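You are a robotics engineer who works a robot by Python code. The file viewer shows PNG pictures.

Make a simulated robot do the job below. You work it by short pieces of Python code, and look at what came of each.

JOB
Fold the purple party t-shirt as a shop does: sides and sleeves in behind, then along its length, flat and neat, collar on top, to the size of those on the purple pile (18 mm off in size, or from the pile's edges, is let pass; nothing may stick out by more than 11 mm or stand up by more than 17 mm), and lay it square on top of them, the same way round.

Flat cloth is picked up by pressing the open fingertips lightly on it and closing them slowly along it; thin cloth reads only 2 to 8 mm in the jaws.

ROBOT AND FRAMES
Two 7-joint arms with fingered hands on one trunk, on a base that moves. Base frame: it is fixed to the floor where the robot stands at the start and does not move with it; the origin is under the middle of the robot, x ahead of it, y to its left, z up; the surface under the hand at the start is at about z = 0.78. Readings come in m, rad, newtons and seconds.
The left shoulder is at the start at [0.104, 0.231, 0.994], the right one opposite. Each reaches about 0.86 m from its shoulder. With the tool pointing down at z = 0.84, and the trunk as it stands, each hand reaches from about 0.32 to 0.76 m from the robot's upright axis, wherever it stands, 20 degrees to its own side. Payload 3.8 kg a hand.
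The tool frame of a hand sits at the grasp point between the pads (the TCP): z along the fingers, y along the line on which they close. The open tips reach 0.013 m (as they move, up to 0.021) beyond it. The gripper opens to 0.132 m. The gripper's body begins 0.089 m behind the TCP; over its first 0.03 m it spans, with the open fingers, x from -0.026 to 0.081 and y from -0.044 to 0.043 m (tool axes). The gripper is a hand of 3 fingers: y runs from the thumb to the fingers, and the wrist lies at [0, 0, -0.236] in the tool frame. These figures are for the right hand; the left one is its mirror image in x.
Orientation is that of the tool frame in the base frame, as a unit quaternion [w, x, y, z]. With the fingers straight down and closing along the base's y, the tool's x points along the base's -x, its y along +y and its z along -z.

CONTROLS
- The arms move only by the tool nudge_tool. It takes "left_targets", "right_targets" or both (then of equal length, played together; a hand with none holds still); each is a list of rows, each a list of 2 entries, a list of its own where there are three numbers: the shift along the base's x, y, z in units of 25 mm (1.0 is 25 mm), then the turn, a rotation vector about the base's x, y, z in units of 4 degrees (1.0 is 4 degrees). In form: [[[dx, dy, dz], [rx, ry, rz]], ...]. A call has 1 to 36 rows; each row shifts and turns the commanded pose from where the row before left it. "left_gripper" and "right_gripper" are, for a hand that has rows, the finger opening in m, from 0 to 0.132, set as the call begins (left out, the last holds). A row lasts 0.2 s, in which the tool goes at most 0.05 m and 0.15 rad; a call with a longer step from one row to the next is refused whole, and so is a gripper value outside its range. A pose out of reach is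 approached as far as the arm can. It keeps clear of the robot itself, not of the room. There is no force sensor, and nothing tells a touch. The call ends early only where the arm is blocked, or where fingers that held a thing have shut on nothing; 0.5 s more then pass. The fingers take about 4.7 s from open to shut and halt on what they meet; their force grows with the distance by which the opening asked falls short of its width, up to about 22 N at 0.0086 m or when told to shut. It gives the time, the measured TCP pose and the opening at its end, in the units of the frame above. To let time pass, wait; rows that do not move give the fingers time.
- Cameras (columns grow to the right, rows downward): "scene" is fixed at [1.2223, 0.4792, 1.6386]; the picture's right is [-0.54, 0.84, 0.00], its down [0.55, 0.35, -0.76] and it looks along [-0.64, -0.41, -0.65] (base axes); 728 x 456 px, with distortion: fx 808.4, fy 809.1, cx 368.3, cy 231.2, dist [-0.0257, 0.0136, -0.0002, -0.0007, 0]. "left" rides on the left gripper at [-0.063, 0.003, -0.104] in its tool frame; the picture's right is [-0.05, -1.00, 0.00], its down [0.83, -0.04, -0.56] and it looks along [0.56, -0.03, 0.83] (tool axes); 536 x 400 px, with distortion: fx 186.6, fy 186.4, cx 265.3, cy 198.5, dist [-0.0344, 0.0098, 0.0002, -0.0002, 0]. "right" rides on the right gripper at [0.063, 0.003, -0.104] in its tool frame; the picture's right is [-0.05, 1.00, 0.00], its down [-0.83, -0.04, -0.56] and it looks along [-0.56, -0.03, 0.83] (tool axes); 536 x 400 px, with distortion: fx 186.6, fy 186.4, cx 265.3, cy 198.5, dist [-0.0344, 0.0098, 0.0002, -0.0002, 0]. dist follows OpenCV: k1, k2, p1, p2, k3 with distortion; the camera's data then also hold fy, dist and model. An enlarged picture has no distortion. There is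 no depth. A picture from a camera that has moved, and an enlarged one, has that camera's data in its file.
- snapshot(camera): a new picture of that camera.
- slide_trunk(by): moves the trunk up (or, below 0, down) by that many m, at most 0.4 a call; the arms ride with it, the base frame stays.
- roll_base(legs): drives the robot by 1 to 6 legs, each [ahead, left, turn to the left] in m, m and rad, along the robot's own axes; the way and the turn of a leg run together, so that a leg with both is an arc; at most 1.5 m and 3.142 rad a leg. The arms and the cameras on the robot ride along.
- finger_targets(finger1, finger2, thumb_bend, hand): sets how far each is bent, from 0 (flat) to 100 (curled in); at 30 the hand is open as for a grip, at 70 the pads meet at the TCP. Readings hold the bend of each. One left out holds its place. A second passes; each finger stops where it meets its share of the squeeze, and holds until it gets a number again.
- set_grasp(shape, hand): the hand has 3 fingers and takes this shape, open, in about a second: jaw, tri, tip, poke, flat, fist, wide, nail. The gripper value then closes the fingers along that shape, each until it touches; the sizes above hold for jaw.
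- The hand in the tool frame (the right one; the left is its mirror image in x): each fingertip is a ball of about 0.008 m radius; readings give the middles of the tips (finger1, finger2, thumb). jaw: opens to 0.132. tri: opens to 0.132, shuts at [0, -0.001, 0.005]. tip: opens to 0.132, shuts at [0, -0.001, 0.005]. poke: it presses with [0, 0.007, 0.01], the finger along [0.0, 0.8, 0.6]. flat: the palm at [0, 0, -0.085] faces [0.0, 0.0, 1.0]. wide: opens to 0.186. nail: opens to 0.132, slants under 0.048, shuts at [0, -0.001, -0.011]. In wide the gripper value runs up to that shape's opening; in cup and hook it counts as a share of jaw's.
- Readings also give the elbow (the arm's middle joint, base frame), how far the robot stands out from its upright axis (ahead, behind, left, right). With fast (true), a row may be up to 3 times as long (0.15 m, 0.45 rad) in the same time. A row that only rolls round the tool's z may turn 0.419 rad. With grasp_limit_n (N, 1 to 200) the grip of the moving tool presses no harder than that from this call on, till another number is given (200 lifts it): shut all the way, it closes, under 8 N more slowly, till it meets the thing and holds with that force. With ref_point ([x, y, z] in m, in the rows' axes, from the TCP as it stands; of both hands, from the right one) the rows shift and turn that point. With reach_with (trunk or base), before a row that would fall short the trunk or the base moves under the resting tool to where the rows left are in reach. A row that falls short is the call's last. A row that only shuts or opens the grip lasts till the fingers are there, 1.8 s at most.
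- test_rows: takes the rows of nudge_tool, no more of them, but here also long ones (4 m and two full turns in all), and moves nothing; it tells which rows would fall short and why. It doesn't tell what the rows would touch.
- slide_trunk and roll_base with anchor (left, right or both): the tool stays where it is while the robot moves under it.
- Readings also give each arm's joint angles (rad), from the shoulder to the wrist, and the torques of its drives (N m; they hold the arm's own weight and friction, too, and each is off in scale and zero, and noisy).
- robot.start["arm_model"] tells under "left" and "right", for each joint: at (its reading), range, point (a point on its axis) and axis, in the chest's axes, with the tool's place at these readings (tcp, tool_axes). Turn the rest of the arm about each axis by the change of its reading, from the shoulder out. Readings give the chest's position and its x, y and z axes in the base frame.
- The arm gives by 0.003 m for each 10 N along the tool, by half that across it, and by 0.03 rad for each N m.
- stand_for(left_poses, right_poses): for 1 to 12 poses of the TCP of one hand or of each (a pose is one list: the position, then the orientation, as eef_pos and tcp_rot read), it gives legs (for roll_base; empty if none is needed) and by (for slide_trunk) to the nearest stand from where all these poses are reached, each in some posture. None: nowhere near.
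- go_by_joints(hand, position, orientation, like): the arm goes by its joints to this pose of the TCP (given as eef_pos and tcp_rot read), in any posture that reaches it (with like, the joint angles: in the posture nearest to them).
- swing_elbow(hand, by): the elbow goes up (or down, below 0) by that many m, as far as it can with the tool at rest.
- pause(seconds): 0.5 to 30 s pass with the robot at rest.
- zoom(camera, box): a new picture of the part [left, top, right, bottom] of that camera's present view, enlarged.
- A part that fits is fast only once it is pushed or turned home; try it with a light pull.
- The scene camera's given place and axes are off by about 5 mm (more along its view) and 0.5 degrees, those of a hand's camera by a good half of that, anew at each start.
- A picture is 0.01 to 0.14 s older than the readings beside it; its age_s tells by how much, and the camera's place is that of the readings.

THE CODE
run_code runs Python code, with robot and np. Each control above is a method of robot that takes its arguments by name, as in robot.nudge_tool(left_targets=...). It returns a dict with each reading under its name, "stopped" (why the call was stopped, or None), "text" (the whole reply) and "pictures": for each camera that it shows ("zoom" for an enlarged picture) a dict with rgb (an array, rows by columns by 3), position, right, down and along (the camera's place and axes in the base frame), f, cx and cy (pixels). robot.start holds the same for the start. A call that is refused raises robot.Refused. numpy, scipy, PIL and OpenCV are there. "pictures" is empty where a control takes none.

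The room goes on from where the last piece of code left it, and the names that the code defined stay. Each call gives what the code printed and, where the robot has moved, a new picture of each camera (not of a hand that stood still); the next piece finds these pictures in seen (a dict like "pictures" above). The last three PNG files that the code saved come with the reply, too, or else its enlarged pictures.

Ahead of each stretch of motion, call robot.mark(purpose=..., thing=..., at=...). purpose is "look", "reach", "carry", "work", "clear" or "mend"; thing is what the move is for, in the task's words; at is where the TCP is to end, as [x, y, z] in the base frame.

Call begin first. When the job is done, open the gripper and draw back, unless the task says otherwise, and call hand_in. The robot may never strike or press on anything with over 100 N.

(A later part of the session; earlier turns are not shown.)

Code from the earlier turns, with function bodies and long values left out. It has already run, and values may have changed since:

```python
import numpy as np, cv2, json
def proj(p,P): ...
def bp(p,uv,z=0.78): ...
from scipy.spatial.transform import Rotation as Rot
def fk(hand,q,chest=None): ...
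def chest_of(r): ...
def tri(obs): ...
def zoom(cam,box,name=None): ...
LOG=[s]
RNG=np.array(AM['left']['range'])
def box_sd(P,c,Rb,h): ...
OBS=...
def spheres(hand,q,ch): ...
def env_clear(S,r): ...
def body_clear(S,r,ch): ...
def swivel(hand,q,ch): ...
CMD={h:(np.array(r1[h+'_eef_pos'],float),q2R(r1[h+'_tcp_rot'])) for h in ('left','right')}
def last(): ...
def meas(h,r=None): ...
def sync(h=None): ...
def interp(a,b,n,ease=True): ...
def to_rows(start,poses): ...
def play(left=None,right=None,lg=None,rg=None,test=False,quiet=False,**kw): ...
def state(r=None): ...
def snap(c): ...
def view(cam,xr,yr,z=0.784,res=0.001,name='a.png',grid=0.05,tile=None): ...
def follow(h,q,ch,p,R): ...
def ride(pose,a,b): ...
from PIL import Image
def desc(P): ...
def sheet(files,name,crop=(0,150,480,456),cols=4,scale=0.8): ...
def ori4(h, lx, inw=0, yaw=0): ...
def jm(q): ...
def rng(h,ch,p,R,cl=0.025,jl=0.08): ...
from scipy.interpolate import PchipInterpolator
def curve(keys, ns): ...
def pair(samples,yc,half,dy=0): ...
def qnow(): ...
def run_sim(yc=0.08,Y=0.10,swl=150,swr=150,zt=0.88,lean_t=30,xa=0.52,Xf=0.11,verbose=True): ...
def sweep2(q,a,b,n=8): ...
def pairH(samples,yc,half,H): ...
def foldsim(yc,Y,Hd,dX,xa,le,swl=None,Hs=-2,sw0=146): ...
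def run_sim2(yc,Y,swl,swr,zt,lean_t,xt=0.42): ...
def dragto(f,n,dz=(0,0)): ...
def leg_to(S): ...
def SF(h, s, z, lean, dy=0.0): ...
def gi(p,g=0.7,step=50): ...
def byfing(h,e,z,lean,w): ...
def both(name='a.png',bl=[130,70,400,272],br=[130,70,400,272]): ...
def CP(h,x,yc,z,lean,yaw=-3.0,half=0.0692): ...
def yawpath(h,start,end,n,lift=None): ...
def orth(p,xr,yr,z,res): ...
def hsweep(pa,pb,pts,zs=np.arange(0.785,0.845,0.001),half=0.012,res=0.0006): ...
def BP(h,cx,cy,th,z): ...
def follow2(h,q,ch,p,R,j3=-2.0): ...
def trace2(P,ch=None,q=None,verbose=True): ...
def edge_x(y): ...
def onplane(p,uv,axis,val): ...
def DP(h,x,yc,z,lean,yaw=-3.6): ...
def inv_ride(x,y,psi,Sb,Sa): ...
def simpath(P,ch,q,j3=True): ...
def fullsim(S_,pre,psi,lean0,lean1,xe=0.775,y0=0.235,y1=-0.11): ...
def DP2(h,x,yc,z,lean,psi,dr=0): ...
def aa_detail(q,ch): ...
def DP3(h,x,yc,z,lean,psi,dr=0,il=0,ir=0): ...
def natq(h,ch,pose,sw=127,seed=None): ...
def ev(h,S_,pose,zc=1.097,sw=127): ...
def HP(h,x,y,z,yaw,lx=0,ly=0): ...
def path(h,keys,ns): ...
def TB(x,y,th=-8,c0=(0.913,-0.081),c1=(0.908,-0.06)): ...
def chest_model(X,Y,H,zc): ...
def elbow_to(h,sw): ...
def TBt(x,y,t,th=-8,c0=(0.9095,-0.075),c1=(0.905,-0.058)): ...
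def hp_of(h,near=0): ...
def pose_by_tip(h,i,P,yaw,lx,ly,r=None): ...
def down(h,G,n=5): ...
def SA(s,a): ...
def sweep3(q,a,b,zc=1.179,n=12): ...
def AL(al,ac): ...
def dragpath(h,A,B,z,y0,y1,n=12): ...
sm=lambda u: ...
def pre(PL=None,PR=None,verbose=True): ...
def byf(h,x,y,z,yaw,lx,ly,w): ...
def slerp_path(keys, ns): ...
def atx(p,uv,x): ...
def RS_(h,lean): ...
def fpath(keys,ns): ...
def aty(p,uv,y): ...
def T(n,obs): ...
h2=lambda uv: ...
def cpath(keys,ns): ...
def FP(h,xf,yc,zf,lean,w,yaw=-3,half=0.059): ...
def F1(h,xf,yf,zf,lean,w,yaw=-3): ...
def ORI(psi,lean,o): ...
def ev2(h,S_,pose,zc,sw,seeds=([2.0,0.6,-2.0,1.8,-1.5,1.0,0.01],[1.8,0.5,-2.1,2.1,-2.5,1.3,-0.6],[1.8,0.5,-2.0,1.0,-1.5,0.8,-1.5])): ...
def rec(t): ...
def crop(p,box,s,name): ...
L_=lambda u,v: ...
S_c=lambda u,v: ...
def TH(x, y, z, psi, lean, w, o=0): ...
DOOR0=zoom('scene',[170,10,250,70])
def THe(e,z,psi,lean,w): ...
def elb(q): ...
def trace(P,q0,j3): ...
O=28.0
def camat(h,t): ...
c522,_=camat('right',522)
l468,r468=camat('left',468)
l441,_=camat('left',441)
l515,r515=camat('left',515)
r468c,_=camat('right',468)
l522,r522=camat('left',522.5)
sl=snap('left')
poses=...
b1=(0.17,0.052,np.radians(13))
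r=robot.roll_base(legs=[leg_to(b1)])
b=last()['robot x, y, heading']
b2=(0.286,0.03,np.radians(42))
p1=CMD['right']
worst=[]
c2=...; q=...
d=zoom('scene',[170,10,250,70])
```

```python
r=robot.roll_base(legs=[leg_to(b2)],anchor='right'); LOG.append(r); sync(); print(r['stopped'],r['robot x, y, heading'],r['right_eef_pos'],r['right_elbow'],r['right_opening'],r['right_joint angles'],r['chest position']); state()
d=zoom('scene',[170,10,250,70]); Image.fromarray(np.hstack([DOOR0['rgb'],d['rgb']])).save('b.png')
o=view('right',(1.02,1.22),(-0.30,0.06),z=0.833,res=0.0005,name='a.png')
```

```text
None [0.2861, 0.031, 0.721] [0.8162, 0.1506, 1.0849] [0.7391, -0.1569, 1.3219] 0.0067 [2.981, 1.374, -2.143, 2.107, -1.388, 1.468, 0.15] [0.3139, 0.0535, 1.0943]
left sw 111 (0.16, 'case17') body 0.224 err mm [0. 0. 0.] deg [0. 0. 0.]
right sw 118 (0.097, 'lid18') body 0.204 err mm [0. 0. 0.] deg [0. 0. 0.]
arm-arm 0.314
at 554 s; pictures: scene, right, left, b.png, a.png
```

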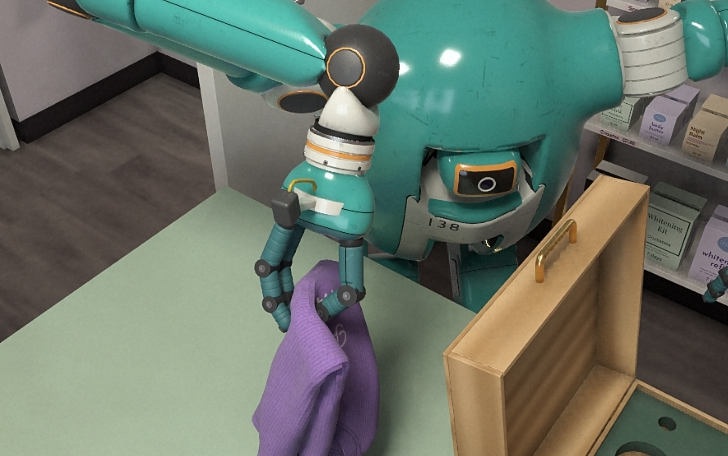

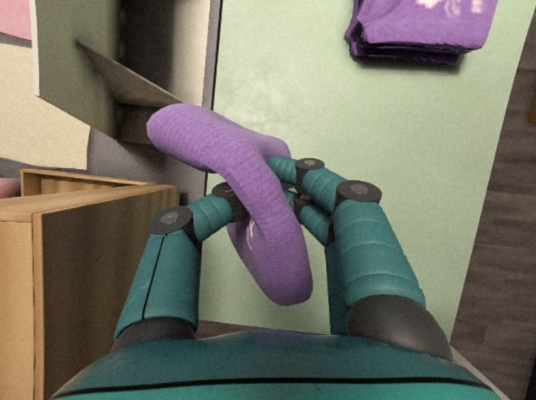

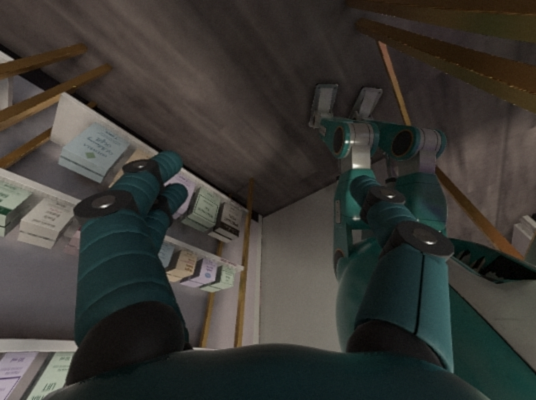

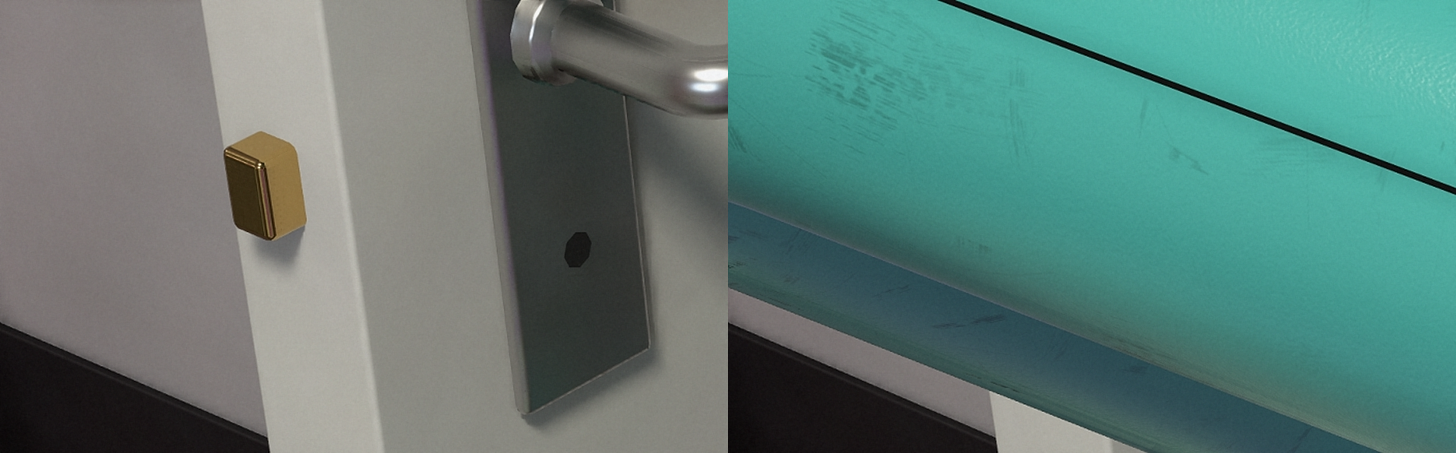

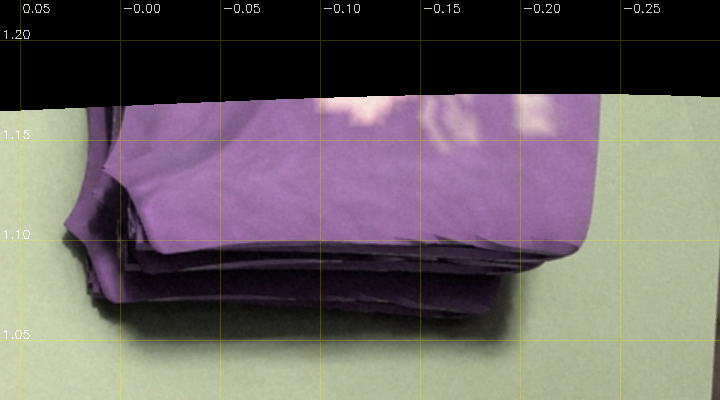

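```python
ch=chest_of(last()); g0=CMD['right']
K=[g0,(np.array([1.01,0.125,1.09]),ORI(-86,-6,O)),(np.array([1.19,0.085,1.085]),ORI(-90,-15,O))]
PR=slerp_path(K,[9,11])
# ease in and out
from scipy.spatial.transform import Slerp
def eased(K,ns,n):
    t=np.r_[0,np.cumsum(ns)]; P=PchipInterpolator(t,np.array([k[0] for k in K])); s=Slerp(t,Rot.concatenate([k[1] for k in K]))
    u=(1-np.cos(np.pi*np.arange(1,n+1)/n))/2*t[-1]; u=np.minimum(u,t[-1]); return [(P(x),s([x])[0]) for x in u]
PR=eased(K,[10,10],22); print(trace(PR,qnow(),True))
c=pre(None,PR)
assert c['ok'] and c['body']>0.015 and c['clr']>0.035
r=play(None,PR,quiet=True); state(); print(r['right_opening'],r['right_elbow'],r['right_joint angles'])
Image.fromarray(gi(snap('right'))).resize((1072,800),Image.LANCZOS).save('c.png')
o=view('right',(1.02,1.34),(-0.30,0.2),z=0.833,res=0.0005,name='a.png')
```

```text
min 0.097 at 0 elbow [ 0.753 -0.158  1.305] j6min 1.19 em 0.000 end [ 2.27  1.22 -1.86  0.5  -1.17  1.22 -1.05]
step [0.027 0.024] every row is in reach 
  {'L': (0.16, 'case17@0'), 'R': (0.097, 'lid18@0'), 'body': 0.2, 'aa': 0.314, 'em': {'left': 0, 'right': 0}, 'j7': 1.06} [111, 117] 
  [ 2.29  1.94 -2.15  2.32 -1.4   1.38 -0.84] [ 2.31  1.2  -2.01  0.5  -1.05  1.19 -1.06]
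left sw 111 (0.159, 'case17') body 0.224 err mm [ 0.2  0.5 -0.2] deg [0. 0. 0.]
right sw 103 (0.167, 'unit18') body 0.201 err mm [ 0.3  0.5 -0.6] deg [-0.1 -0.3  0.1]
arm-arm 0.316
0.0069 [0.8089, -0.0738, 1.2109] [2.231, 1.225, -1.723, 0.51, -1.285, 1.244, -1.033]
at 561 s; pictures: scene, right, c.png, a.png
```

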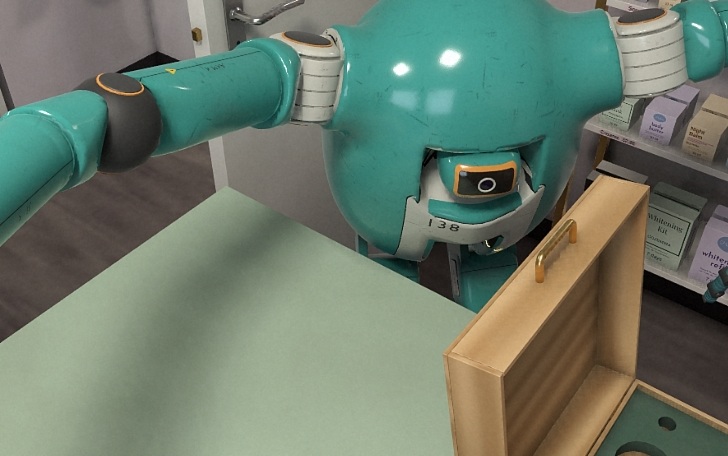

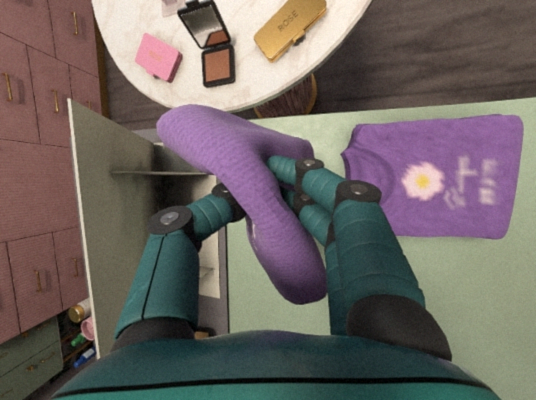

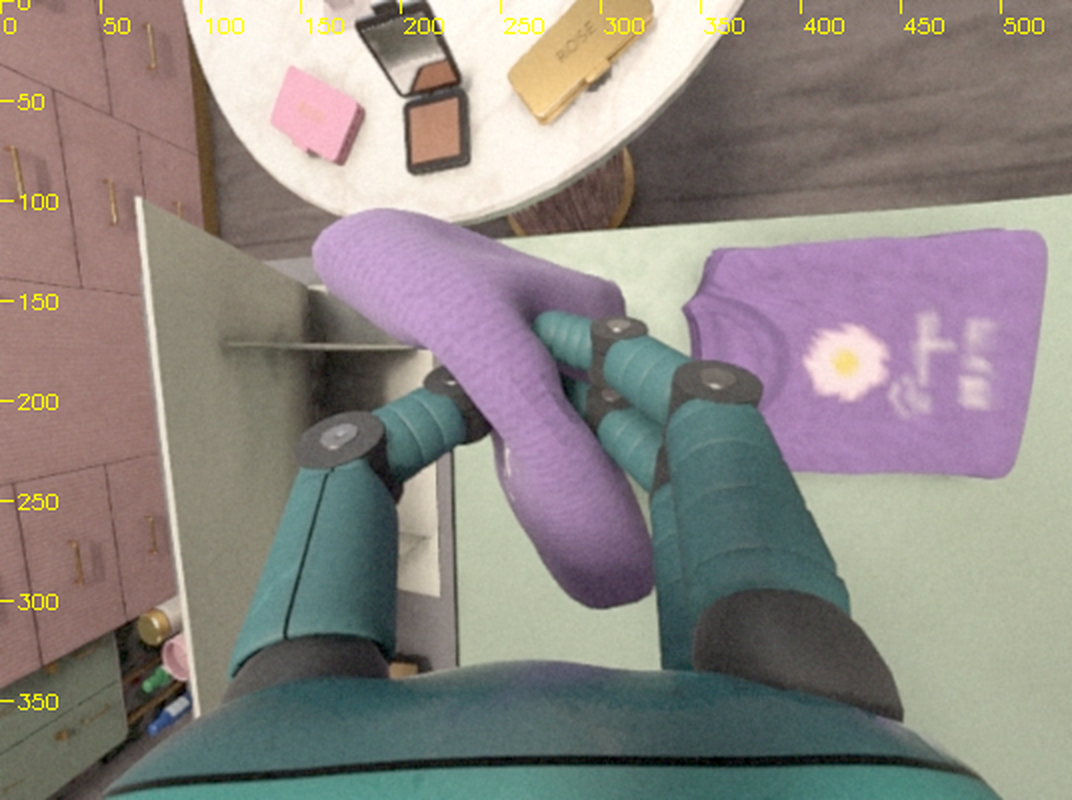

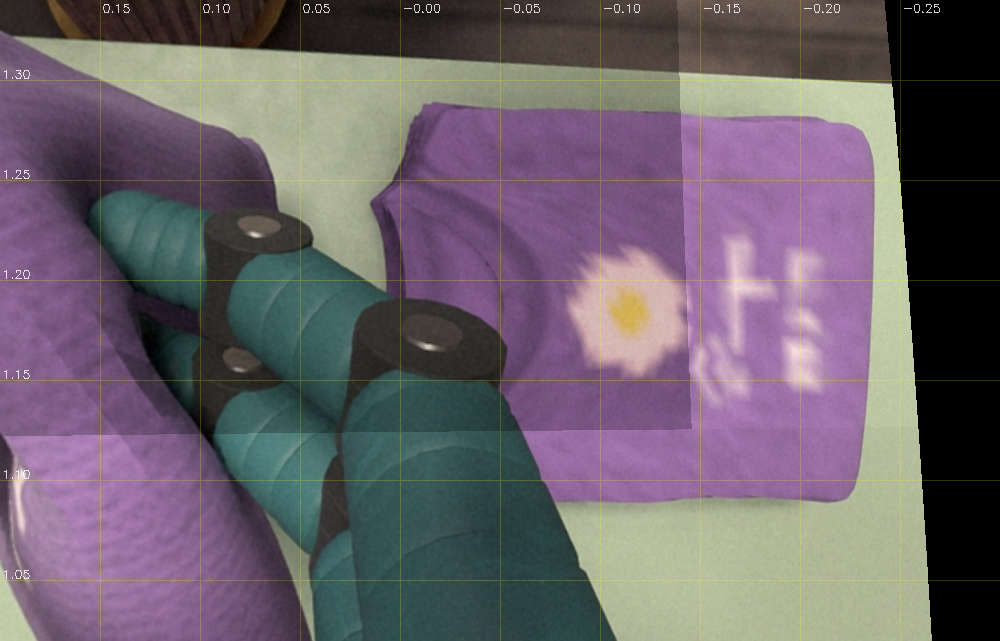

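```python
sl=snap('left'); pL,RL=meas('left'); print(pL,qnow()['left'].round(2))
camoff=RL.inv().apply(np.array(sl['position'])-pL); axs={k:RL.inv().apply(np.array(sl[k])) for k in ('right','down','along')}
TG=np.array([[1.19,0.12,0.85],[1.19,-0.25,0.83],[1.19,0.08,1.08],[1.09,-0.1,0.8]])
def sees(p,R):
    c_=p+R.apply(camoff); D=TG-c_; z=D@R.apply(axs['along'])
    if (z<=0.05).any(): return False
    u=265+186*(D@R.apply(axs['right']))/z; v=198+186*(D@R.apply(axs['down']))/z
    ok=(u>15)&(u<520)&(v>8)&((v<140)|(((u<75)|(u>465))&(v<300)))
    if not ok.all(): return False
    for t_ in TG:
        S=c_+np.linspace(0,1,40)[:,None]*(t_-c_)
        for k in ('lid','lidhandle'):
            if box_sd(S,*OBS[k]).min()<0.01: return False
        cc,C=ch; L=(S-(cc+C@np.array([0,0,-0.1])))@C
        if np.linalg.norm(L/np.array([0.21,0.21,0.31]),axis=1).min()<1: return False
    return True
rng=np.random.default_rng(0); res=[]; q0=qnow()
for it in range(40000):
    q=q0['left']+rng.normal(0,0.6,7)
    if (np.minimum(q-RNG[:,0],RNG[:,1]-q)<0.15).any() or q[5]<0.5 or q[5]>1.7: continue
    p,R,pts,ax=fk('left',q,ch); R=Rot.from_matrix(R)
    if not sees(p,R): continue
    S=spheres('left',q,ch)
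    if env_clear(*S)[0]<0.06 or body_clear(*S,ch)<0.05: continue
    res.append((np.linalg.norm(p-pL)+0.2*(R*RL.inv()).magnitude(),p,R,q))
res.sort(key=lambda t:t[0]); print(len(res))
for t in res[:8]: print(round(t[0],2),t[1].round(3),t[2].apply([0,0,1]).round(2),round(np.degrees((t[2]*RL.inv()).magnitude())),t[3].round(2))
```

```text
[0.2542 0.5004 0.8399] [ 2.29  1.94 -2.15  2.32 -1.39  1.38 -0.84]
17
0.7 [0.467 0.545 1.275] [ 0.68 -0.15 -0.72] 61 [ 2.78  1.7  -1.58  1.59 -0.83  1.47 -1.32]
0.79 [0.643 0.494 1.231] [ 0.73 -0.14 -0.67] 67 [ 2.47  1.35 -1.39  1.59 -1.04  1.12 -1.22]
0.79 [0.557 0.408 1.289] [ 0.74 -0.05 -0.67] 69 [ 2.5   1.43 -1.04  1.86 -1.15  1.37 -0.9 ]
0.81 [0.504 0.271 1.255] [ 0.79 -0.45 -0.41] 78 [ 2.21  1.65 -0.77  2.33 -0.91  0.8  -0.49]
0.85 [0.604 0.371 1.233] [ 0.82 -0.25 -0.51] 88 [ 2.36  1.49 -1.16  2.07 -1.16  0.88 -1.18]
0.86 [0.454 0.291 1.326] [ 0.74 -0.5  -0.45] 83 [ 2.66  1.73 -1.12  2.09 -0.54  1.04 -1.02]
0.89 [0.603 0.363 1.248] [ 0.7  -0.56 -0.44] 96 [ 2.05  1.38 -0.85  1.85 -0.8   0.99 -1.59]
0.89 [0.287 0.355 1.399] [ 0.86 -0.29 -0.42] 90 [ 1.97  1.85  0.07  1.76 -0.6   1.63 -1.06]
at 561 s; pictures: none, as the robot has not moved
```

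```python
Rv=res[3][2]; print(Rv.as_matrix().round(2))
for end in [(0.50,0.275,1.255),(0.49,0.30,1.25)]:
  for via in [(0.34,0.52,1.08),(0.36,0.48,1.12)]:
    K=[CMD['left'],(np.array(via),interp(CMD['left'],(np.array(end),Rv),2,False)[0][1]),(np.array(end),Rv)]
    PL=eased(K,[10,10],20); print(end,via,sees(np.array(end),Rv))
    for j3 in (False,True):
        q,i=simpath({'left':PL},ch,qnow(),j3); print('  ',i,q['left'].round(2))
    print('  ',robot.test_rows(left_targets=to_rows(CMD['left'],PL))['text'].split('\n')[0])
```

```text
[[-0.61  0.08  0.79]
 [-0.49  0.74 -0.45]
 [-0.62 -0.67 -0.41]]
(0.5, 0.275, 1.255) (0.34, 0.52, 1.08) True
   {'L': (0.113, 'lid18@14'), 'R': (0.168, 'unit18@0'), 'body': 0.115, 'aa': 0.309, 'em': {'left': 0, 'right': 0}, 'j7': 1.03} [ 2.94  1.74 -1.61  2.35 -0.73  0.67 -0.7 ]
   {'L': (0.113, 'lid18@14'), 'R': (0.168, 'unit18@0'), 'body': 0.115, 'aa': 0.309, 'em': {'left': 0, 'right': 0}, 'j7': 1.03} [ 2.78  1.74 -1.43  2.35 -0.76  0.69 -0.66]
   every row is in reach
(0.5, 0.275, 1.255) (0.36, 0.48, 1.12) True
   {'L': (0.121, 'lid18@14'), 'R': (0.168, 'unit18@0'), 'body': 0.115, 'aa': 0.309, 'em': {'left': 0, 'right': 0}, 'j7': 1.03} [ 2.92  1.74 -1.59  2.35 -0.73  0.67 -0.7 ]
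   {'L': (0.121, 'lid18@14'), 'R': (0.168, 'unit18@0'), 'body': 0.115, 'aa': 0.309, 'em': {'left': 0, 'right': 0}, 'j7': 1.03} [ 2.77  1.74 -1.42  2.35 -0.76  0.69 -0.66]
   every row is in reach
(0.49, 0.3, 1.25) (0.34, 0.52, 1.08) True
   {'L': (0.114, 'lid18@15'), 'R': (0.168, 'unit18@0'), 'body': 0.129, 'aa': 0.314, 'em': {'left': 0, 'right': 0}, 'j7': 1.03} [ 2.91  1.82 -1.63  2.34 -0.67  0.72 -0.82]
   {'L': (0.114, 'lid18@15'), 'R': (0.168, 'unit18@0'), 'body': 0.129, 'aa': 0.315, 'em': {'left': 0, 'right': 0}, 'j7': 1.03} [ 2.75  1.82 -1.45  2.34 -0.68  0.73 -0.8 ]
   every row is in reach
(0.49, 0.3, 1.25) (0.36, 0.48, 1.12) True
   {'L': (0.122, 'lid18@15'), 'R': (0.168, 'unit18@0'), 'body': 0.129, 'aa': 0.314, 'em': {'left': 0, 'right': 0}, 'j7': 1.03} [ 2.9   1.82 -1.61  2.34 -0.67  0.72 -0.82]
   {'L': (0.122, 'lid18@15'), 'R': (0.168, 'unit18@0'), 'body': 0.129, 'aa': 0.315, 'em': {'left': 0, 'right': 0}, 'j7': 1.03} [ 2.74  1.82 -1.44  2.34 -0.68  0.73 -0.8 ]
   every row is in reach
at 561 s; pictures: scene
```

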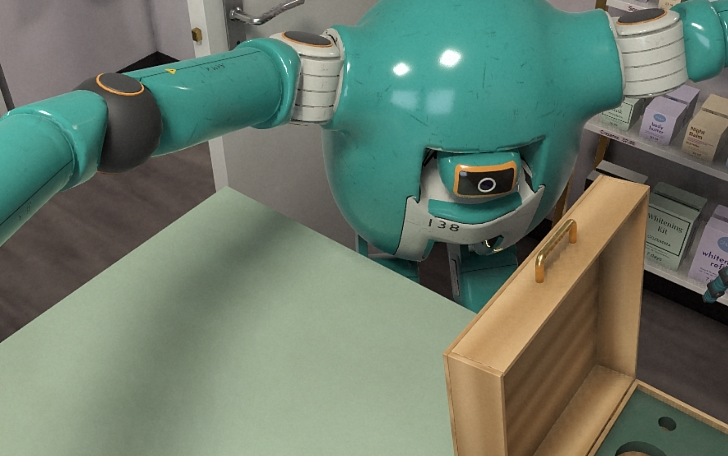

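```python
print(CMD)
state()
```

```text
{'left': (array([0.254 , 0.4999, 0.8401]), Rotation.from_matrix(array([[-0.71951614, -0.66678737, -0.19414205],
                            [-0.6448208 ,  0.74524183, -0.16976676],
                            [ 0.25788111,  0.00303691, -0.96617189]]))), 'right': (array([1.19 , 0.085, 1.085]), Rotation.from_matrix(array([[ 0.88294759,  0.        ,  0.46947156],
                            [-0.12150818, -0.96592583,  0.22852365],
                            [ 0.45347471, -0.25881905, -0.85286188]])))}
left sw 111 (0.159, 'case17') body 0.224 err mm [ 0.2  0.5 -0.2] deg [0. 0. 0.]
right sw 103 (0.167, 'unit18') body 0.201 err mm [ 0.3  0.5 -0.6] deg [-0.1 -0.3  0.1]
arm-arm 0.316
at 561 s; pictures: none, as the robot has not moved
```

```python
from PIL import Image
for c in ['scene','right','left']:
    p=snap(c)
    Image.fromarray(p['rgb']).save(c+'.png')
```

```text
at 561 s; pictures: scene.png, right.png, left.png
```

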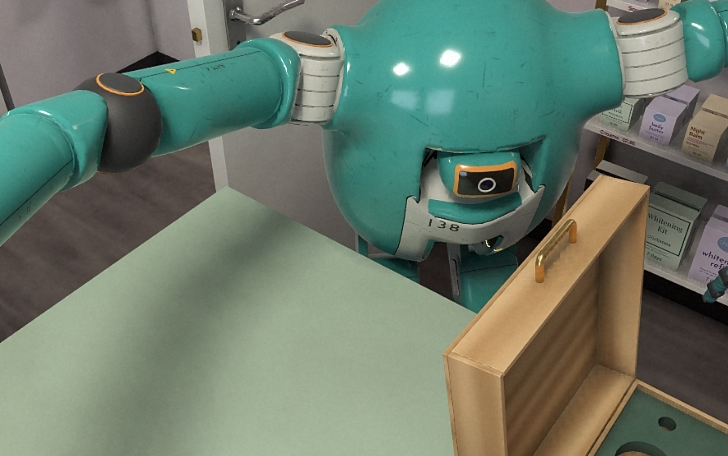

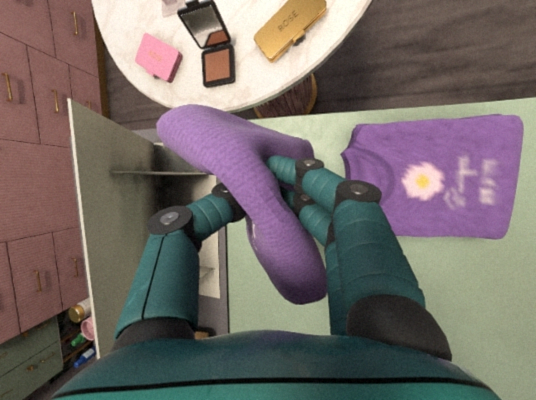

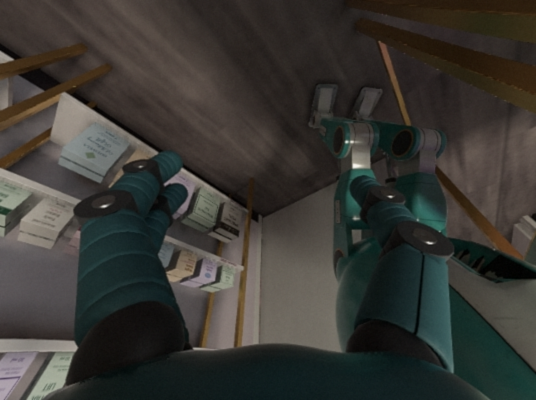

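```python
print(end, Rv.as_matrix().round(3))
K=[CMD['left'],(np.array((0.36,0.48,1.12)),interp(CMD['left'],(np.array(end),Rv),2,False)[0][1]),(np.array(end),Rv)]
PL=eased(K,[10,10],20)
o=pre(PL,None); print(o['ok'],o['clr'],o['aa'],o['body'])
cp=np.array(end)+Rv.apply([-0.063,0.003,-0.104]); al=Rv.apply([0.56,-0.03,0.83]); print(cp,al)
```

```text
(0.49, 0.3, 1.25) [[-0.607  0.081  0.791]
 [-0.494  0.741 -0.455]
 [-0.623 -0.667 -0.41 ]]
step [0.042 0.107] every row is in reach 
  {'L': (0.122, 'lid18@15'), 'R': (0.167, 'unit18@0'), 'body': 0.129, 'aa': 0.314, 'em': {'left': 0, 'right': 0}, 'j7': 1.03} [85, 103] 
  [ 2.9   1.82 -1.61  2.33 -0.67  0.73 -0.82] [ 2.23  1.23 -1.72  0.51 -1.28  1.24 -1.03]
True 0.122 0.314 0.129
[0.44625787 0.38064448 1.32985671] [ 0.31388093 -0.67635063 -0.66890103]
at 561 s; pictures: scene
```

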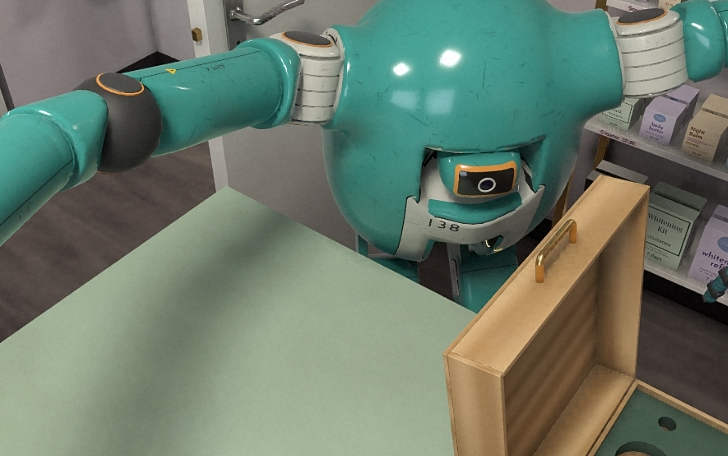

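```python
robot.mark(purpose='look',thing='purple party t-shirt over the purple pile',at=list(end))
r=play(left=PL)
state()
L=snap('left')
print(proj(L,np.array([[1.19,0.085,1.085],[1.19,0.085,0.85],[1.186,-0.235,0.833],[1.186,0.0,0.833]])))
```

```text
stopped None t 565.1
left [0.4905, 0.3003, 1.2499] [0.425, -0.125, 0.831, -0.337] open 0.1107 bend [37.0, 36.0, 37.0] elbow [0.053, 0.5228, 1.232]
   q [2.639, 1.813, -1.319, 2.33, -0.689, 0.747, -0.782] tau [5.02, -2.99, 3.79, -5.51, -0.06, -1.24, 0.01]
right [1.1901, 0.0854, 1.0845] [-0.125, 0.962, -0.031, 0.242] open 0.0069 bend [70.0, 70.0, 68.0] elbow [0.8089, -0.075, 1.211]
   q [2.232, 1.227, -1.723, 0.513, -1.286, 1.244, -1.031] tau [16.29, 2.14, 3.3, -1.36, 0.03, -0.52, -0.08]
robot x, y, heading [0.2862, 0.0311, 0.721]; stands out [0.74, 0.28, 0.59, 0.61]; chest position [0.3144, 0.0539, 1.0931]; chest axes [[0.6803, 0.6017, -0.4185], [-0.6624, 0.7491, 0.0001], [0.3136, 0.2772, 0.9082]]; trunk travel left (down, up) [-0.394, 0.088]; 
left sw 84 (0.128, 'lid18') body 0.13 err mm [ 0.5  0.3 -0.1] deg [0.  0.1 0.1]
right sw 103 (0.167, 'unit18') body 0.202 err mm [ 0.1  0.4 -0.5] deg [-0.2 -0.2 -0. ]
arm-arm 0.315
[[266.84217148  21.10145289]
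 [226.71629144  71.507751  ]
 [276.33487248 112.83403133]
 [240.74886005  86.90618877]]
at 565 s; pictures: scene, left
```

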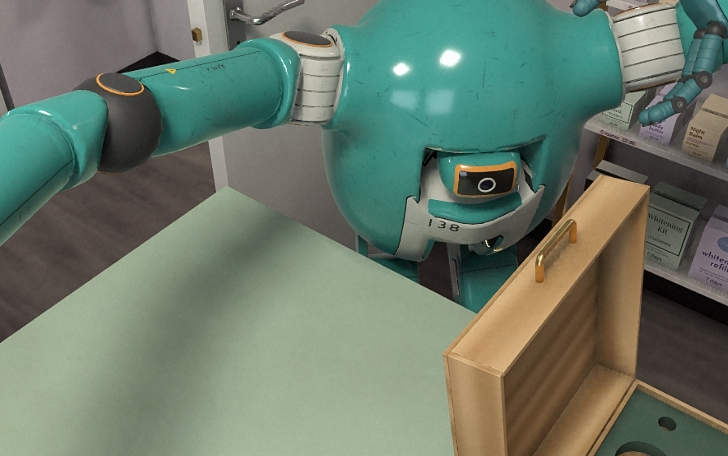

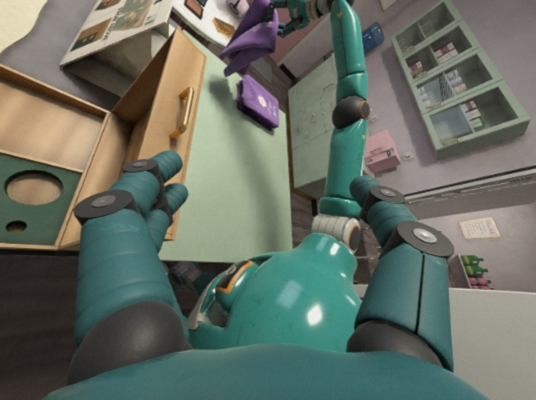

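```python
import cv2
def upright(cam,box,tgt,half,name,size=(1000,800),marks=None):
    Z=zoom(cam,box); c=np.array(Z['position']); a=np.array(tgt)-c; d=np.linalg.norm(a); a/=d
    r_=np.cross(a,[0,0,1.]); r_/=np.linalg.norm(r_); dn=np.cross(a,r_)
    W,H=size; f=W/2/(half/d)
    u,v=np.meshgrid(np.arange(W)-W/2,np.arange(H)-H/2)
    D=a+u[...,None]/f*r_+v[...,None]/f*dn
    z=D@np.array(Z['along']); mu=Z['cx']+Z['f']*(D@np.array(Z['right']))/z; mv=Z['cy']+Z['f']*(D@np.array(Z['down']))/z
    im=cv2.remap(Z['rgb'],mu.astype('float32'),mv.astype('float32'),cv2.INTER_CUBIC)
    V=dict(rgb=im,position=c,right=r_,down=dn,along=a,f=f,cx=W/2,cy=H/2)
    im2=im.copy()
    if marks is not None:
        for P in marks:
            q=np.array(P)-c; z=q@a; cv2.circle(im2,(int(W/2+f*(q@r_)/z),int(H/2+f*(q@dn)/z)),3,(255,0,0),-1)
    Image.fromarray(im2).save(name); return V
PILE=[[1.089,-0.245,0.833],[1.283,-0.245,0.833],[1.089,-0.025,0.833],[1.283,-0.025,0.833]]
U0=upright('left',[185,0,335,135],(1.19,-0.03,0.93),0.3,'a.png',marks=PILE+[[1.19,0.075,1.085]])
Z=zoom('left',[205,0,305,80],'b.png'); print(Z['rgb'].shape)
```

```text
(396, 536, 3)
at 565 s; pictures: a.png, b.png
```

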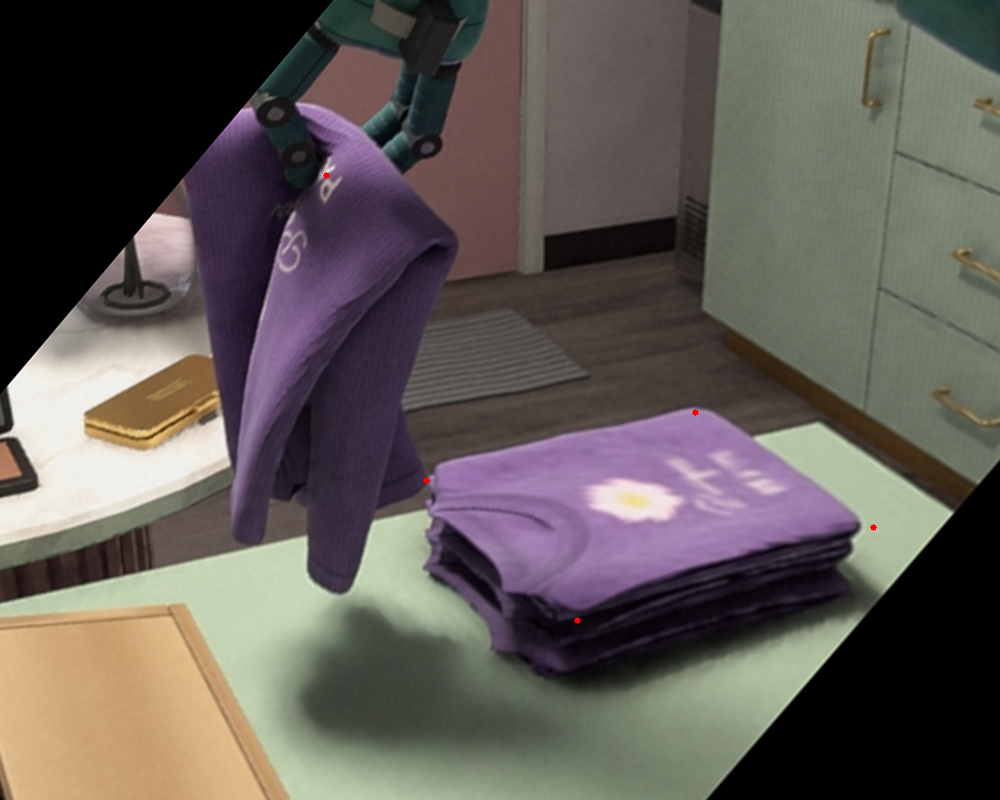

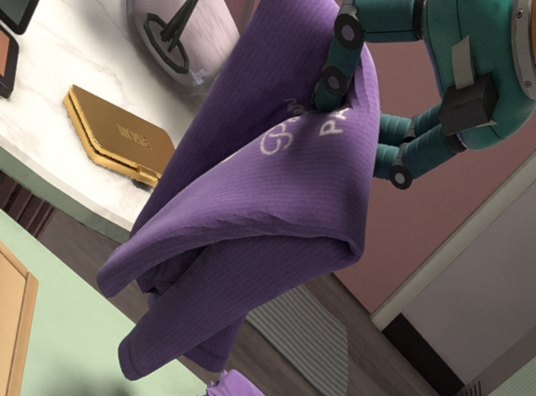

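```python
G=np.array([1.19,0.075,1.085])
def alongray(V,uv,xs=(1.10,1.13,1.16,1.19,1.22,1.25,1.28)):
    d=V['along']+(uv[0]-V['cx'])/V['f']*V['right']+(uv[1]-V['cy'])/V['f']*V['down']
    for x in xs:
        P=V['position']+d*(x-V['position'][0])/d[0]; print('   ',P.round(3),'dist',np.linalg.norm(P-G).round(3))
for n,uv in dict(near_sh=(250,542),far_sh=(232,480),near_hem=(335,592),far_hem=(427,490),near_fold=(455,240),thumb=(300,185),collar=(290,498)).items():
    print(n); alongray(U0,uv)
U1=upright('left',[210,30,280,90],(1.19,0.08,0.91),0.13,'a.png')
view('left',(0.95,1.35),(-0.3,0.3),z=0.7815,res=0.0008,name='b.png')
view('right',(0.95,1.35),(-0.3,0.3),z=0.7815,res=0.0008,name='c.png')
```

```text
near_sh
    [1.1   0.163 0.932] dist 0.198
    [1.13  0.153 0.914] dist 0.197
    [1.16  0.142 0.896] dist 0.203
    [1.19  0.132 0.878] dist 0.215
    [1.22  0.122 0.859] dist 0.232
    [1.25  0.112 0.841] dist 0.254
    [1.28  0.102 0.823] dist 0.278
far_sh
    [1.1   0.169 0.969] dist 0.174
    [1.13  0.159 0.953] dist 0.168
    [1.16  0.15  0.936] dist 0.169
    [1.19 0.14 0.92] dist 0.178
    [1.22  0.13  0.903] dist 0.193
    [1.25  0.121 0.887] dist 0.212
    [1.28  0.111 0.87 ] dist 0.236
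near_hem
    [1.1   0.119 0.89 ] dist 0.219
    [1.13  0.106 0.869] dist 0.226
    [1.16  0.094 0.849] dist 0.238
    [1.19  0.082 0.829] dist 0.256
    [1.22  0.07  0.809] dist 0.278
    [1.25  0.058 0.789] dist 0.303
    [1.28  0.046 0.769] dist 0.33
far_hem
    [1.1   0.064 0.936] dist 0.174
    [1.13  0.049 0.918] dist 0.179
    [1.16  0.035 0.9  ] dist 0.192
    [1.19  0.02  0.882] dist 0.211
    [1.22  0.005 0.864] dist 0.234
    [ 1.25  -0.009  0.846] dist 0.261
    [ 1.28  -0.024  0.828] dist 0.29
near_fold
    [1.1   0.045 1.072] dist 0.096
    [1.13 0.03 1.06] dist 0.079
    [1.16  0.014 1.048] dist 0.077
    [ 1.19  -0.001  1.036] dist 0.09
    [ 1.22  -0.016  1.024] dist 0.114
    [ 1.25  -0.032  1.012] dist 0.142
    [ 1.28  -0.047  1.001] dist 0.174
thumb
    [1.1   0.125 1.112] dist 0.107
    [1.13  0.113 1.102] dist 0.073
    [1.16  0.102 1.092] dist 0.041
    [1.19  0.09  1.082] dist 0.015
    [1.22  0.078 1.072] dist 0.033
    [1.25  0.067 1.062] dist 0.065
    [1.28  0.055 1.052] dist 0.098
collar
    [1.1   0.14  0.951] dist 0.174
    [1.13  0.129 0.934] dist 0.171
    [1.16  0.118 0.917] dist 0.176
    [1.19  0.107 0.899] dist 0.188
    [1.22  0.096 0.882] dist 0.206
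    [1.25  0.085 0.865] dist 0.229
    [1.28  0.074 0.847] dist 0.254
at 565 s; pictures: a.png, b.png, c.png
```

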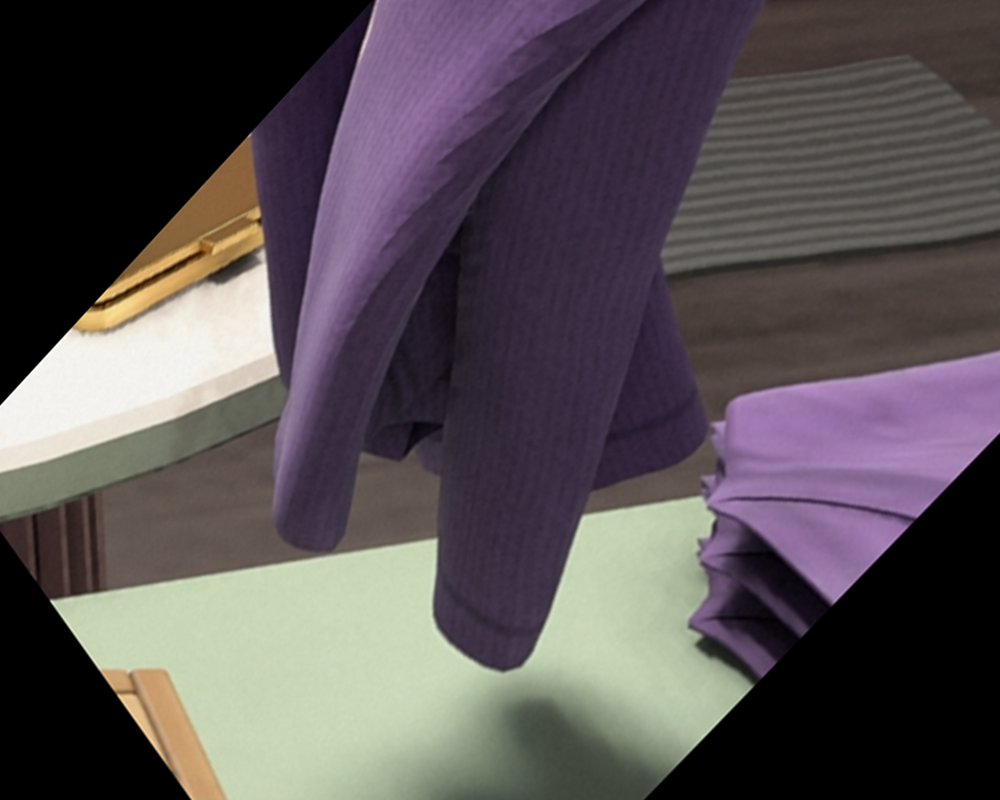

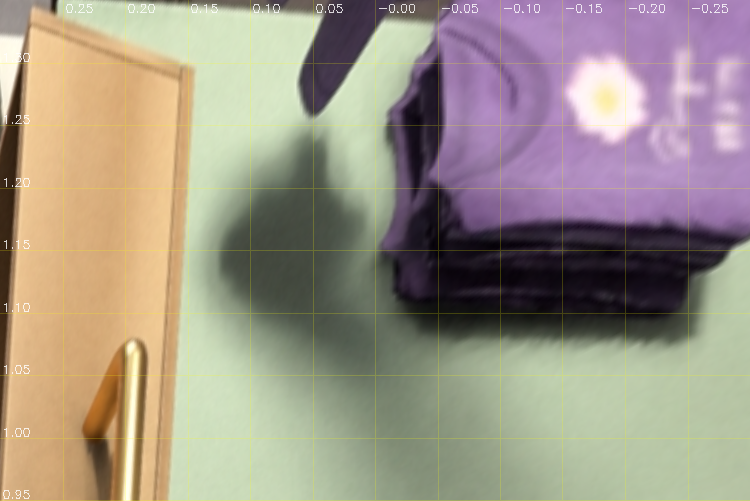

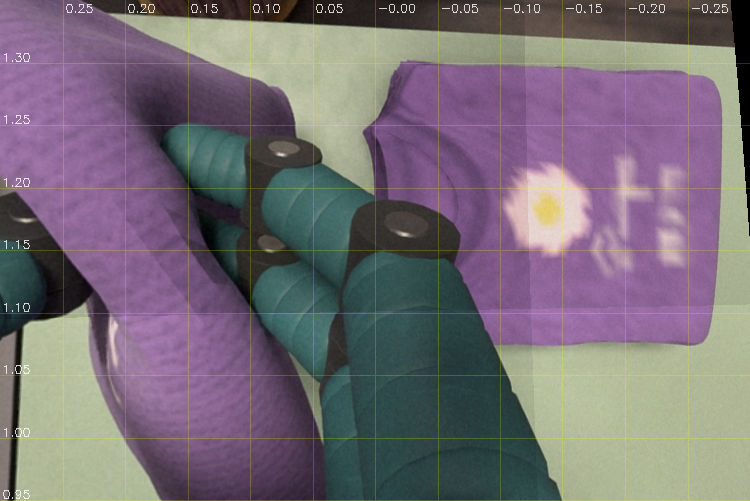

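```python
ch=chest_of(last())
def RP(x,y,z,psi,lean,o=28): return (np.array((x,y,z),float),ORI(psi,lean,o))
K1=[CMD['right'],RP(1.187,0.08,1.03,-82,-18),RP(1.185,0.035,1.005,-77,-22),RP(1.185,-0.04,0.988,-77,-27)]
P1=eased(K1,[6,5,7],16)
o=pre(None,P1); print(o['ok'],o['clr'])
for ln in (-25,-35,-45):
    K2=[K1[-1],RP(1.187,-0.10,0.95,-80,(ln-27)/2),RP(1.19,-0.14,0.90,-85,ln),RP(1.19,-0.205,0.868,-90,ln)]
    P2=eased(K2,[7,6,7],18)
    o=pre(None,P1+P2); print(ln,o['ok'],o['clr'])
    print(trace(P1+P2,qnow(),False))
```

```text
step [0.021 0.039] every row is in reach 
  {'L': (0.128, 'lid18@0'), 'R': (0.168, 'unit18@0'), 'body': 0.13, 'aa': 0.315, 'em': {'left': 0, 'right': 0}, 'j7': 1.54} [84, 106] 
  [ 2.64  1.81 -1.32  2.33 -0.69  0.75 -0.78] [ 1.82  1.6  -1.53  0.72 -0.81  1.09 -1.54]
True 0.128
step [0.021 0.039] every row is in reach 
  {'L': (0.128, 'lid18@0'), 'R': (0.073, 'pile16@33'), 'body': 0.13, 'aa': 0.315, 'em': {'left': 0, 'right': 0}, 'j7': 1.8} [84, 130] 
  [ 2.64  1.81 -1.32  2.33 -0.69  0.75 -0.78] [ 1.33  1.67 -1.54  0.62 -0.36  0.89 -1.8 ]
-25 True 0.073
min 0.073 at 33 elbow [ 0.789 -0.248  1.115] j6min 0.88 em 0.000 end [ 1.33  1.67 -1.54  0.62 -0.36  0.89 -1.8 ]
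step [0.021 0.039] every row is in reach 
  {'L': (0.128, 'lid18@0'), 'R': (0.067, 'pile16@32'), 'body': 0.13, 'aa': 0.315, 'em': {'left': 0, 'right': 0}, 'j7': 1.92} [84, 131] 
  [ 2.64  1.81 -1.32  2.33 -0.69  0.75 -0.78] [ 1.19  1.55 -1.42  0.36 -0.13  1.07 -1.92]
-35 True 0.067
min 0.067 at 32 elbow [ 0.796 -0.236  1.081] j6min 1.00 em 0.000 end [ 1.19  1.55 -1.42  0.36 -0.13  1.07 -1.92]
step [0.021 0.052] right hand would fall short: row 29, 31 (row 29: the arm is stretched; short by 0.016 m and 0.017 rad; the last pose is in reach with the trunk moved by -0.1 m; with reach_with the robot looks for a place from which the rows are in reach) 
  {'L': (0.128, 'lid18@0'), 'R': (0.052, 'pile16@28'), 'body': 0.13, 'aa': 0.315, 'em': {'left': 0, 'right': 0.0717}, 'j7': 1.94} [84, -78] 
  [ 2.64  1.81 -1.32  2.33 -0.69  0.75 -0.78] [ 1.14  1.39 -0.87  0.03 -0.47  1.31 -1.92]
-45 False 0.052
min 0.052 at 28 elbow [ 0.813 -0.179  1.037] j6min 1.07 em 0.072 end [ 1.14  1.39 -0.87  0.03 -0.47  1.31 -1.92]
at 565 s; pictures: scene
```

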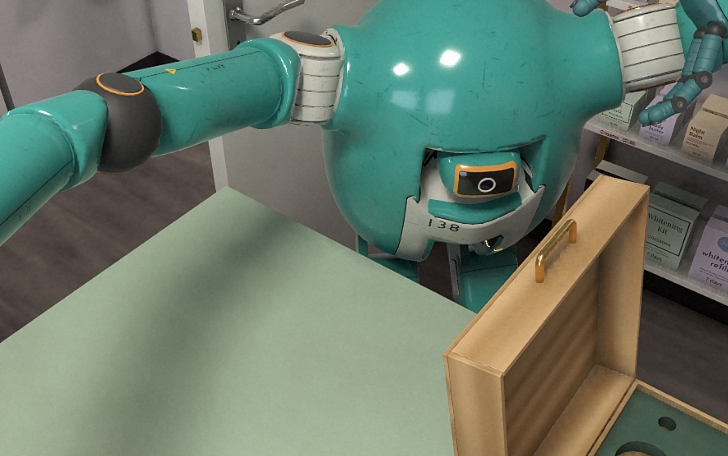

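```python
robot.mark(purpose='carry',thing='purple party t-shirt onto the purple pile',at=[1.19,-0.205,0.868])
K1=[CMD['right'],RP(1.187,0.082,1.035,-82,-18),RP(1.185,0.05,1.01,-77,-21)]
P1=eased(K1,[6,4],9)
o=pre(None,P1)
if o['ok']:
    r=play(right=P1)
    U2=upright('left',[185,0,335,135],(1.19,-0.03,0.91),0.26,'a.png')
```

```text
step [0.015 0.043] every row is in reach 
  {'L': (0.128, 'lid18@0'), 'R': (0.169, 'unit18@0'), 'body': 0.13, 'aa': 0.315, 'em': {'left': 0, 'right': 0}, 'j7': 1.31} [84, 103] 
  [ 2.64  1.81 -1.32  2.33 -0.69  0.75 -0.78] [ 2.    1.45 -1.6   0.74 -1.06  1.09 -1.31]
stopped None t 567.2
left [0.4904, 0.3004, 1.2498] [0.425, -0.125, 0.831, -0.337] open 0.1107 bend [37.0, 36.0, 37.0] elbow [0.053, 0.5228, 1.232]
   q [2.639, 1.813, -1.319, 2.33, -0.688, 0.747, -0.782] tau [5.69, -3.57, 3.94, -5.72, -0.1, -1.14, 0.05]
right [1.1849, 0.0504, 1.0095] [-0.203, 0.953, 0.064, 0.216] open 0.0069 bend [70.0, 70.0, 68.0] elbow [0.8142, -0.15, 1.174]
   q [1.997, 1.447, -1.583, 0.737, -1.07, 1.093, -1.304] tau [14.07, 4.27, 5.63, -1.77, 0.35, -0.48, -0.07]
robot x, y, heading [0.2862, 0.0311, 0.721]; stands out [0.7, 0.28, 0.59, 0.65]; chest position [0.3144, 0.0539, 1.0931]; chest axes [[0.6803, 0.6017, -0.4185], [-0.6625, 0.7491, 0.0001], [0.3136, 0.2771, 0.9082]]; trunk travel left (down, up) [-0.394, 0.088];
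at 567 s; pictures: scene, right, a.png
```

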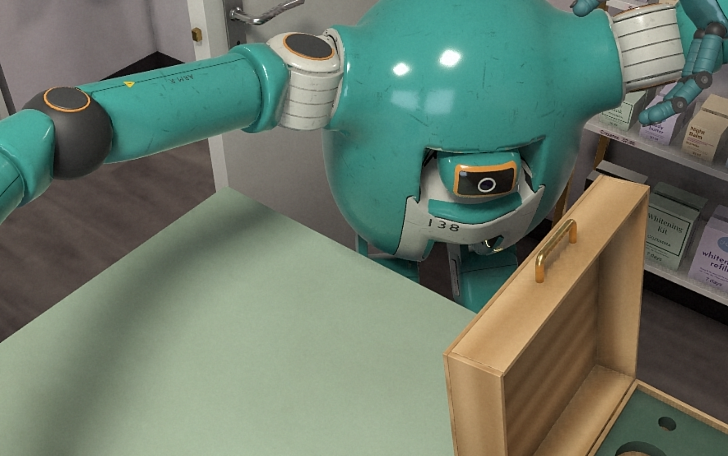

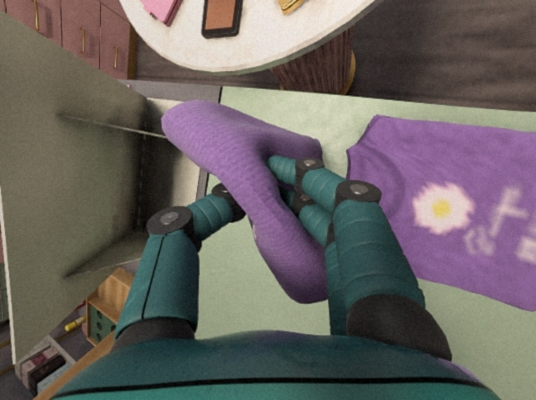

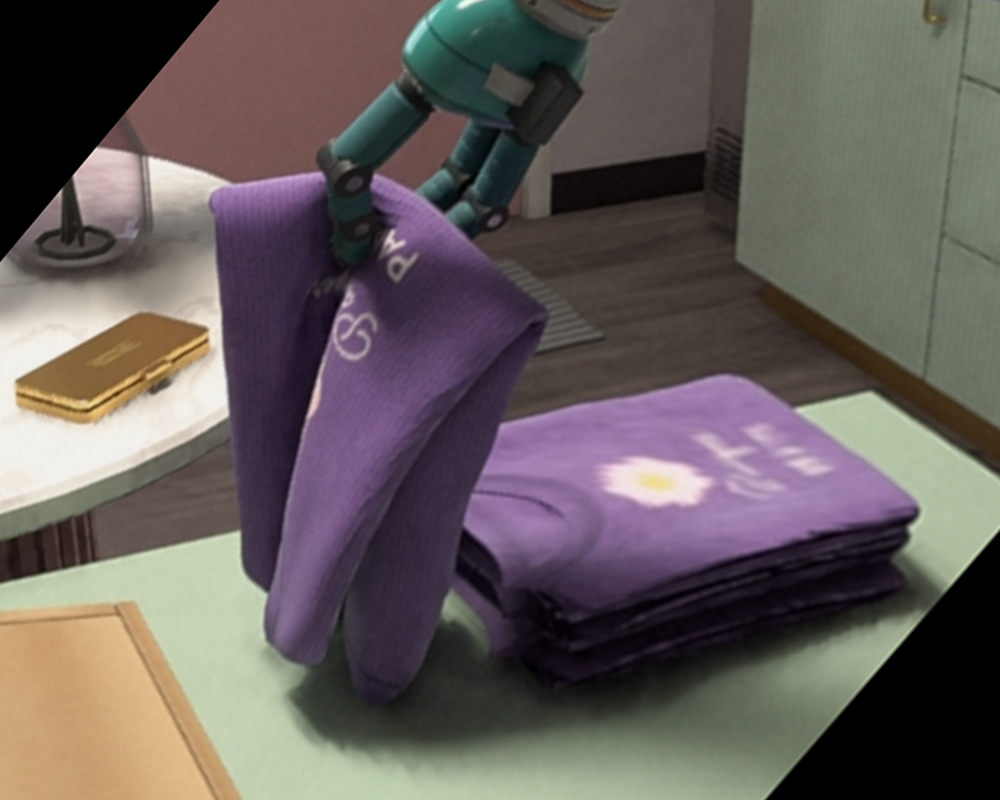

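```python
K1=[CMD['right'],RP(1.185,-0.01,0.995,-77,-25),RP(1.186,-0.07,0.965,-78,-28)]
P1=eased(K1,[6,6],12)
o=pre(None,P1)
if o['ok']:
    r=play(right=P1)
    U3=upright('left',[200,10,325,135],(1.19,-0.07,0.88),0.24,'a.png')
```

```text
step [0.017 0.018] every row is in reach 
  {'L': (0.128, 'lid18@0'), 'R': (0.168, 'pile16@11'), 'body': 0.129, 'aa': 0.316, 'em': {'left': 0, 'right': 0}, 'j7': 1.62} [84, 109] 
  [ 2.64  1.81 -1.32  2.33 -0.69  0.75 -0.78] [ 1.71  1.63 -1.5   0.7  -0.72  1.06 -1.62]
stopped None t 571.1
left [0.4903, 0.3004, 1.2499] [0.425, -0.125, 0.831, -0.337] open 0.1107 bend [37.0, 36.0, 37.0] elbow [0.053, 0.5228, 1.232]
   q [2.639, 1.813, -1.319, 2.33, -0.688, 0.747, -0.782] tau [5.33, -3.17, 3.87, -5.74, -0.07, -1.15, 0.05]
right [1.1859, -0.0694, 0.9646] [-0.256, 0.943, 0.039, 0.209] open 0.0067 bend [70.0, 70.0, 68.0] elbow [0.8001, -0.215, 1.149]
   q [1.696, 1.628, -1.471, 0.703, -0.737, 1.065, -1.606] tau [10.51, 7.73, 4.77, -2.23, 0.43, -0.29, -0.07]
robot x, y, heading [0.2862, 0.0311, 0.721]; stands out [0.62, 0.28, 0.59, 0.76]; chest position [0.3143, 0.0539, 1.0931]; chest axes [[0.6804, 0.6017, -0.4184], [-0.6625, 0.7491, 0.0], [0.3135, 0.2772, 0.9083]]; trunk travel left (down, up) [-0.394, 0.088];
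at 571 s; pictures: scene, right, a.png
```

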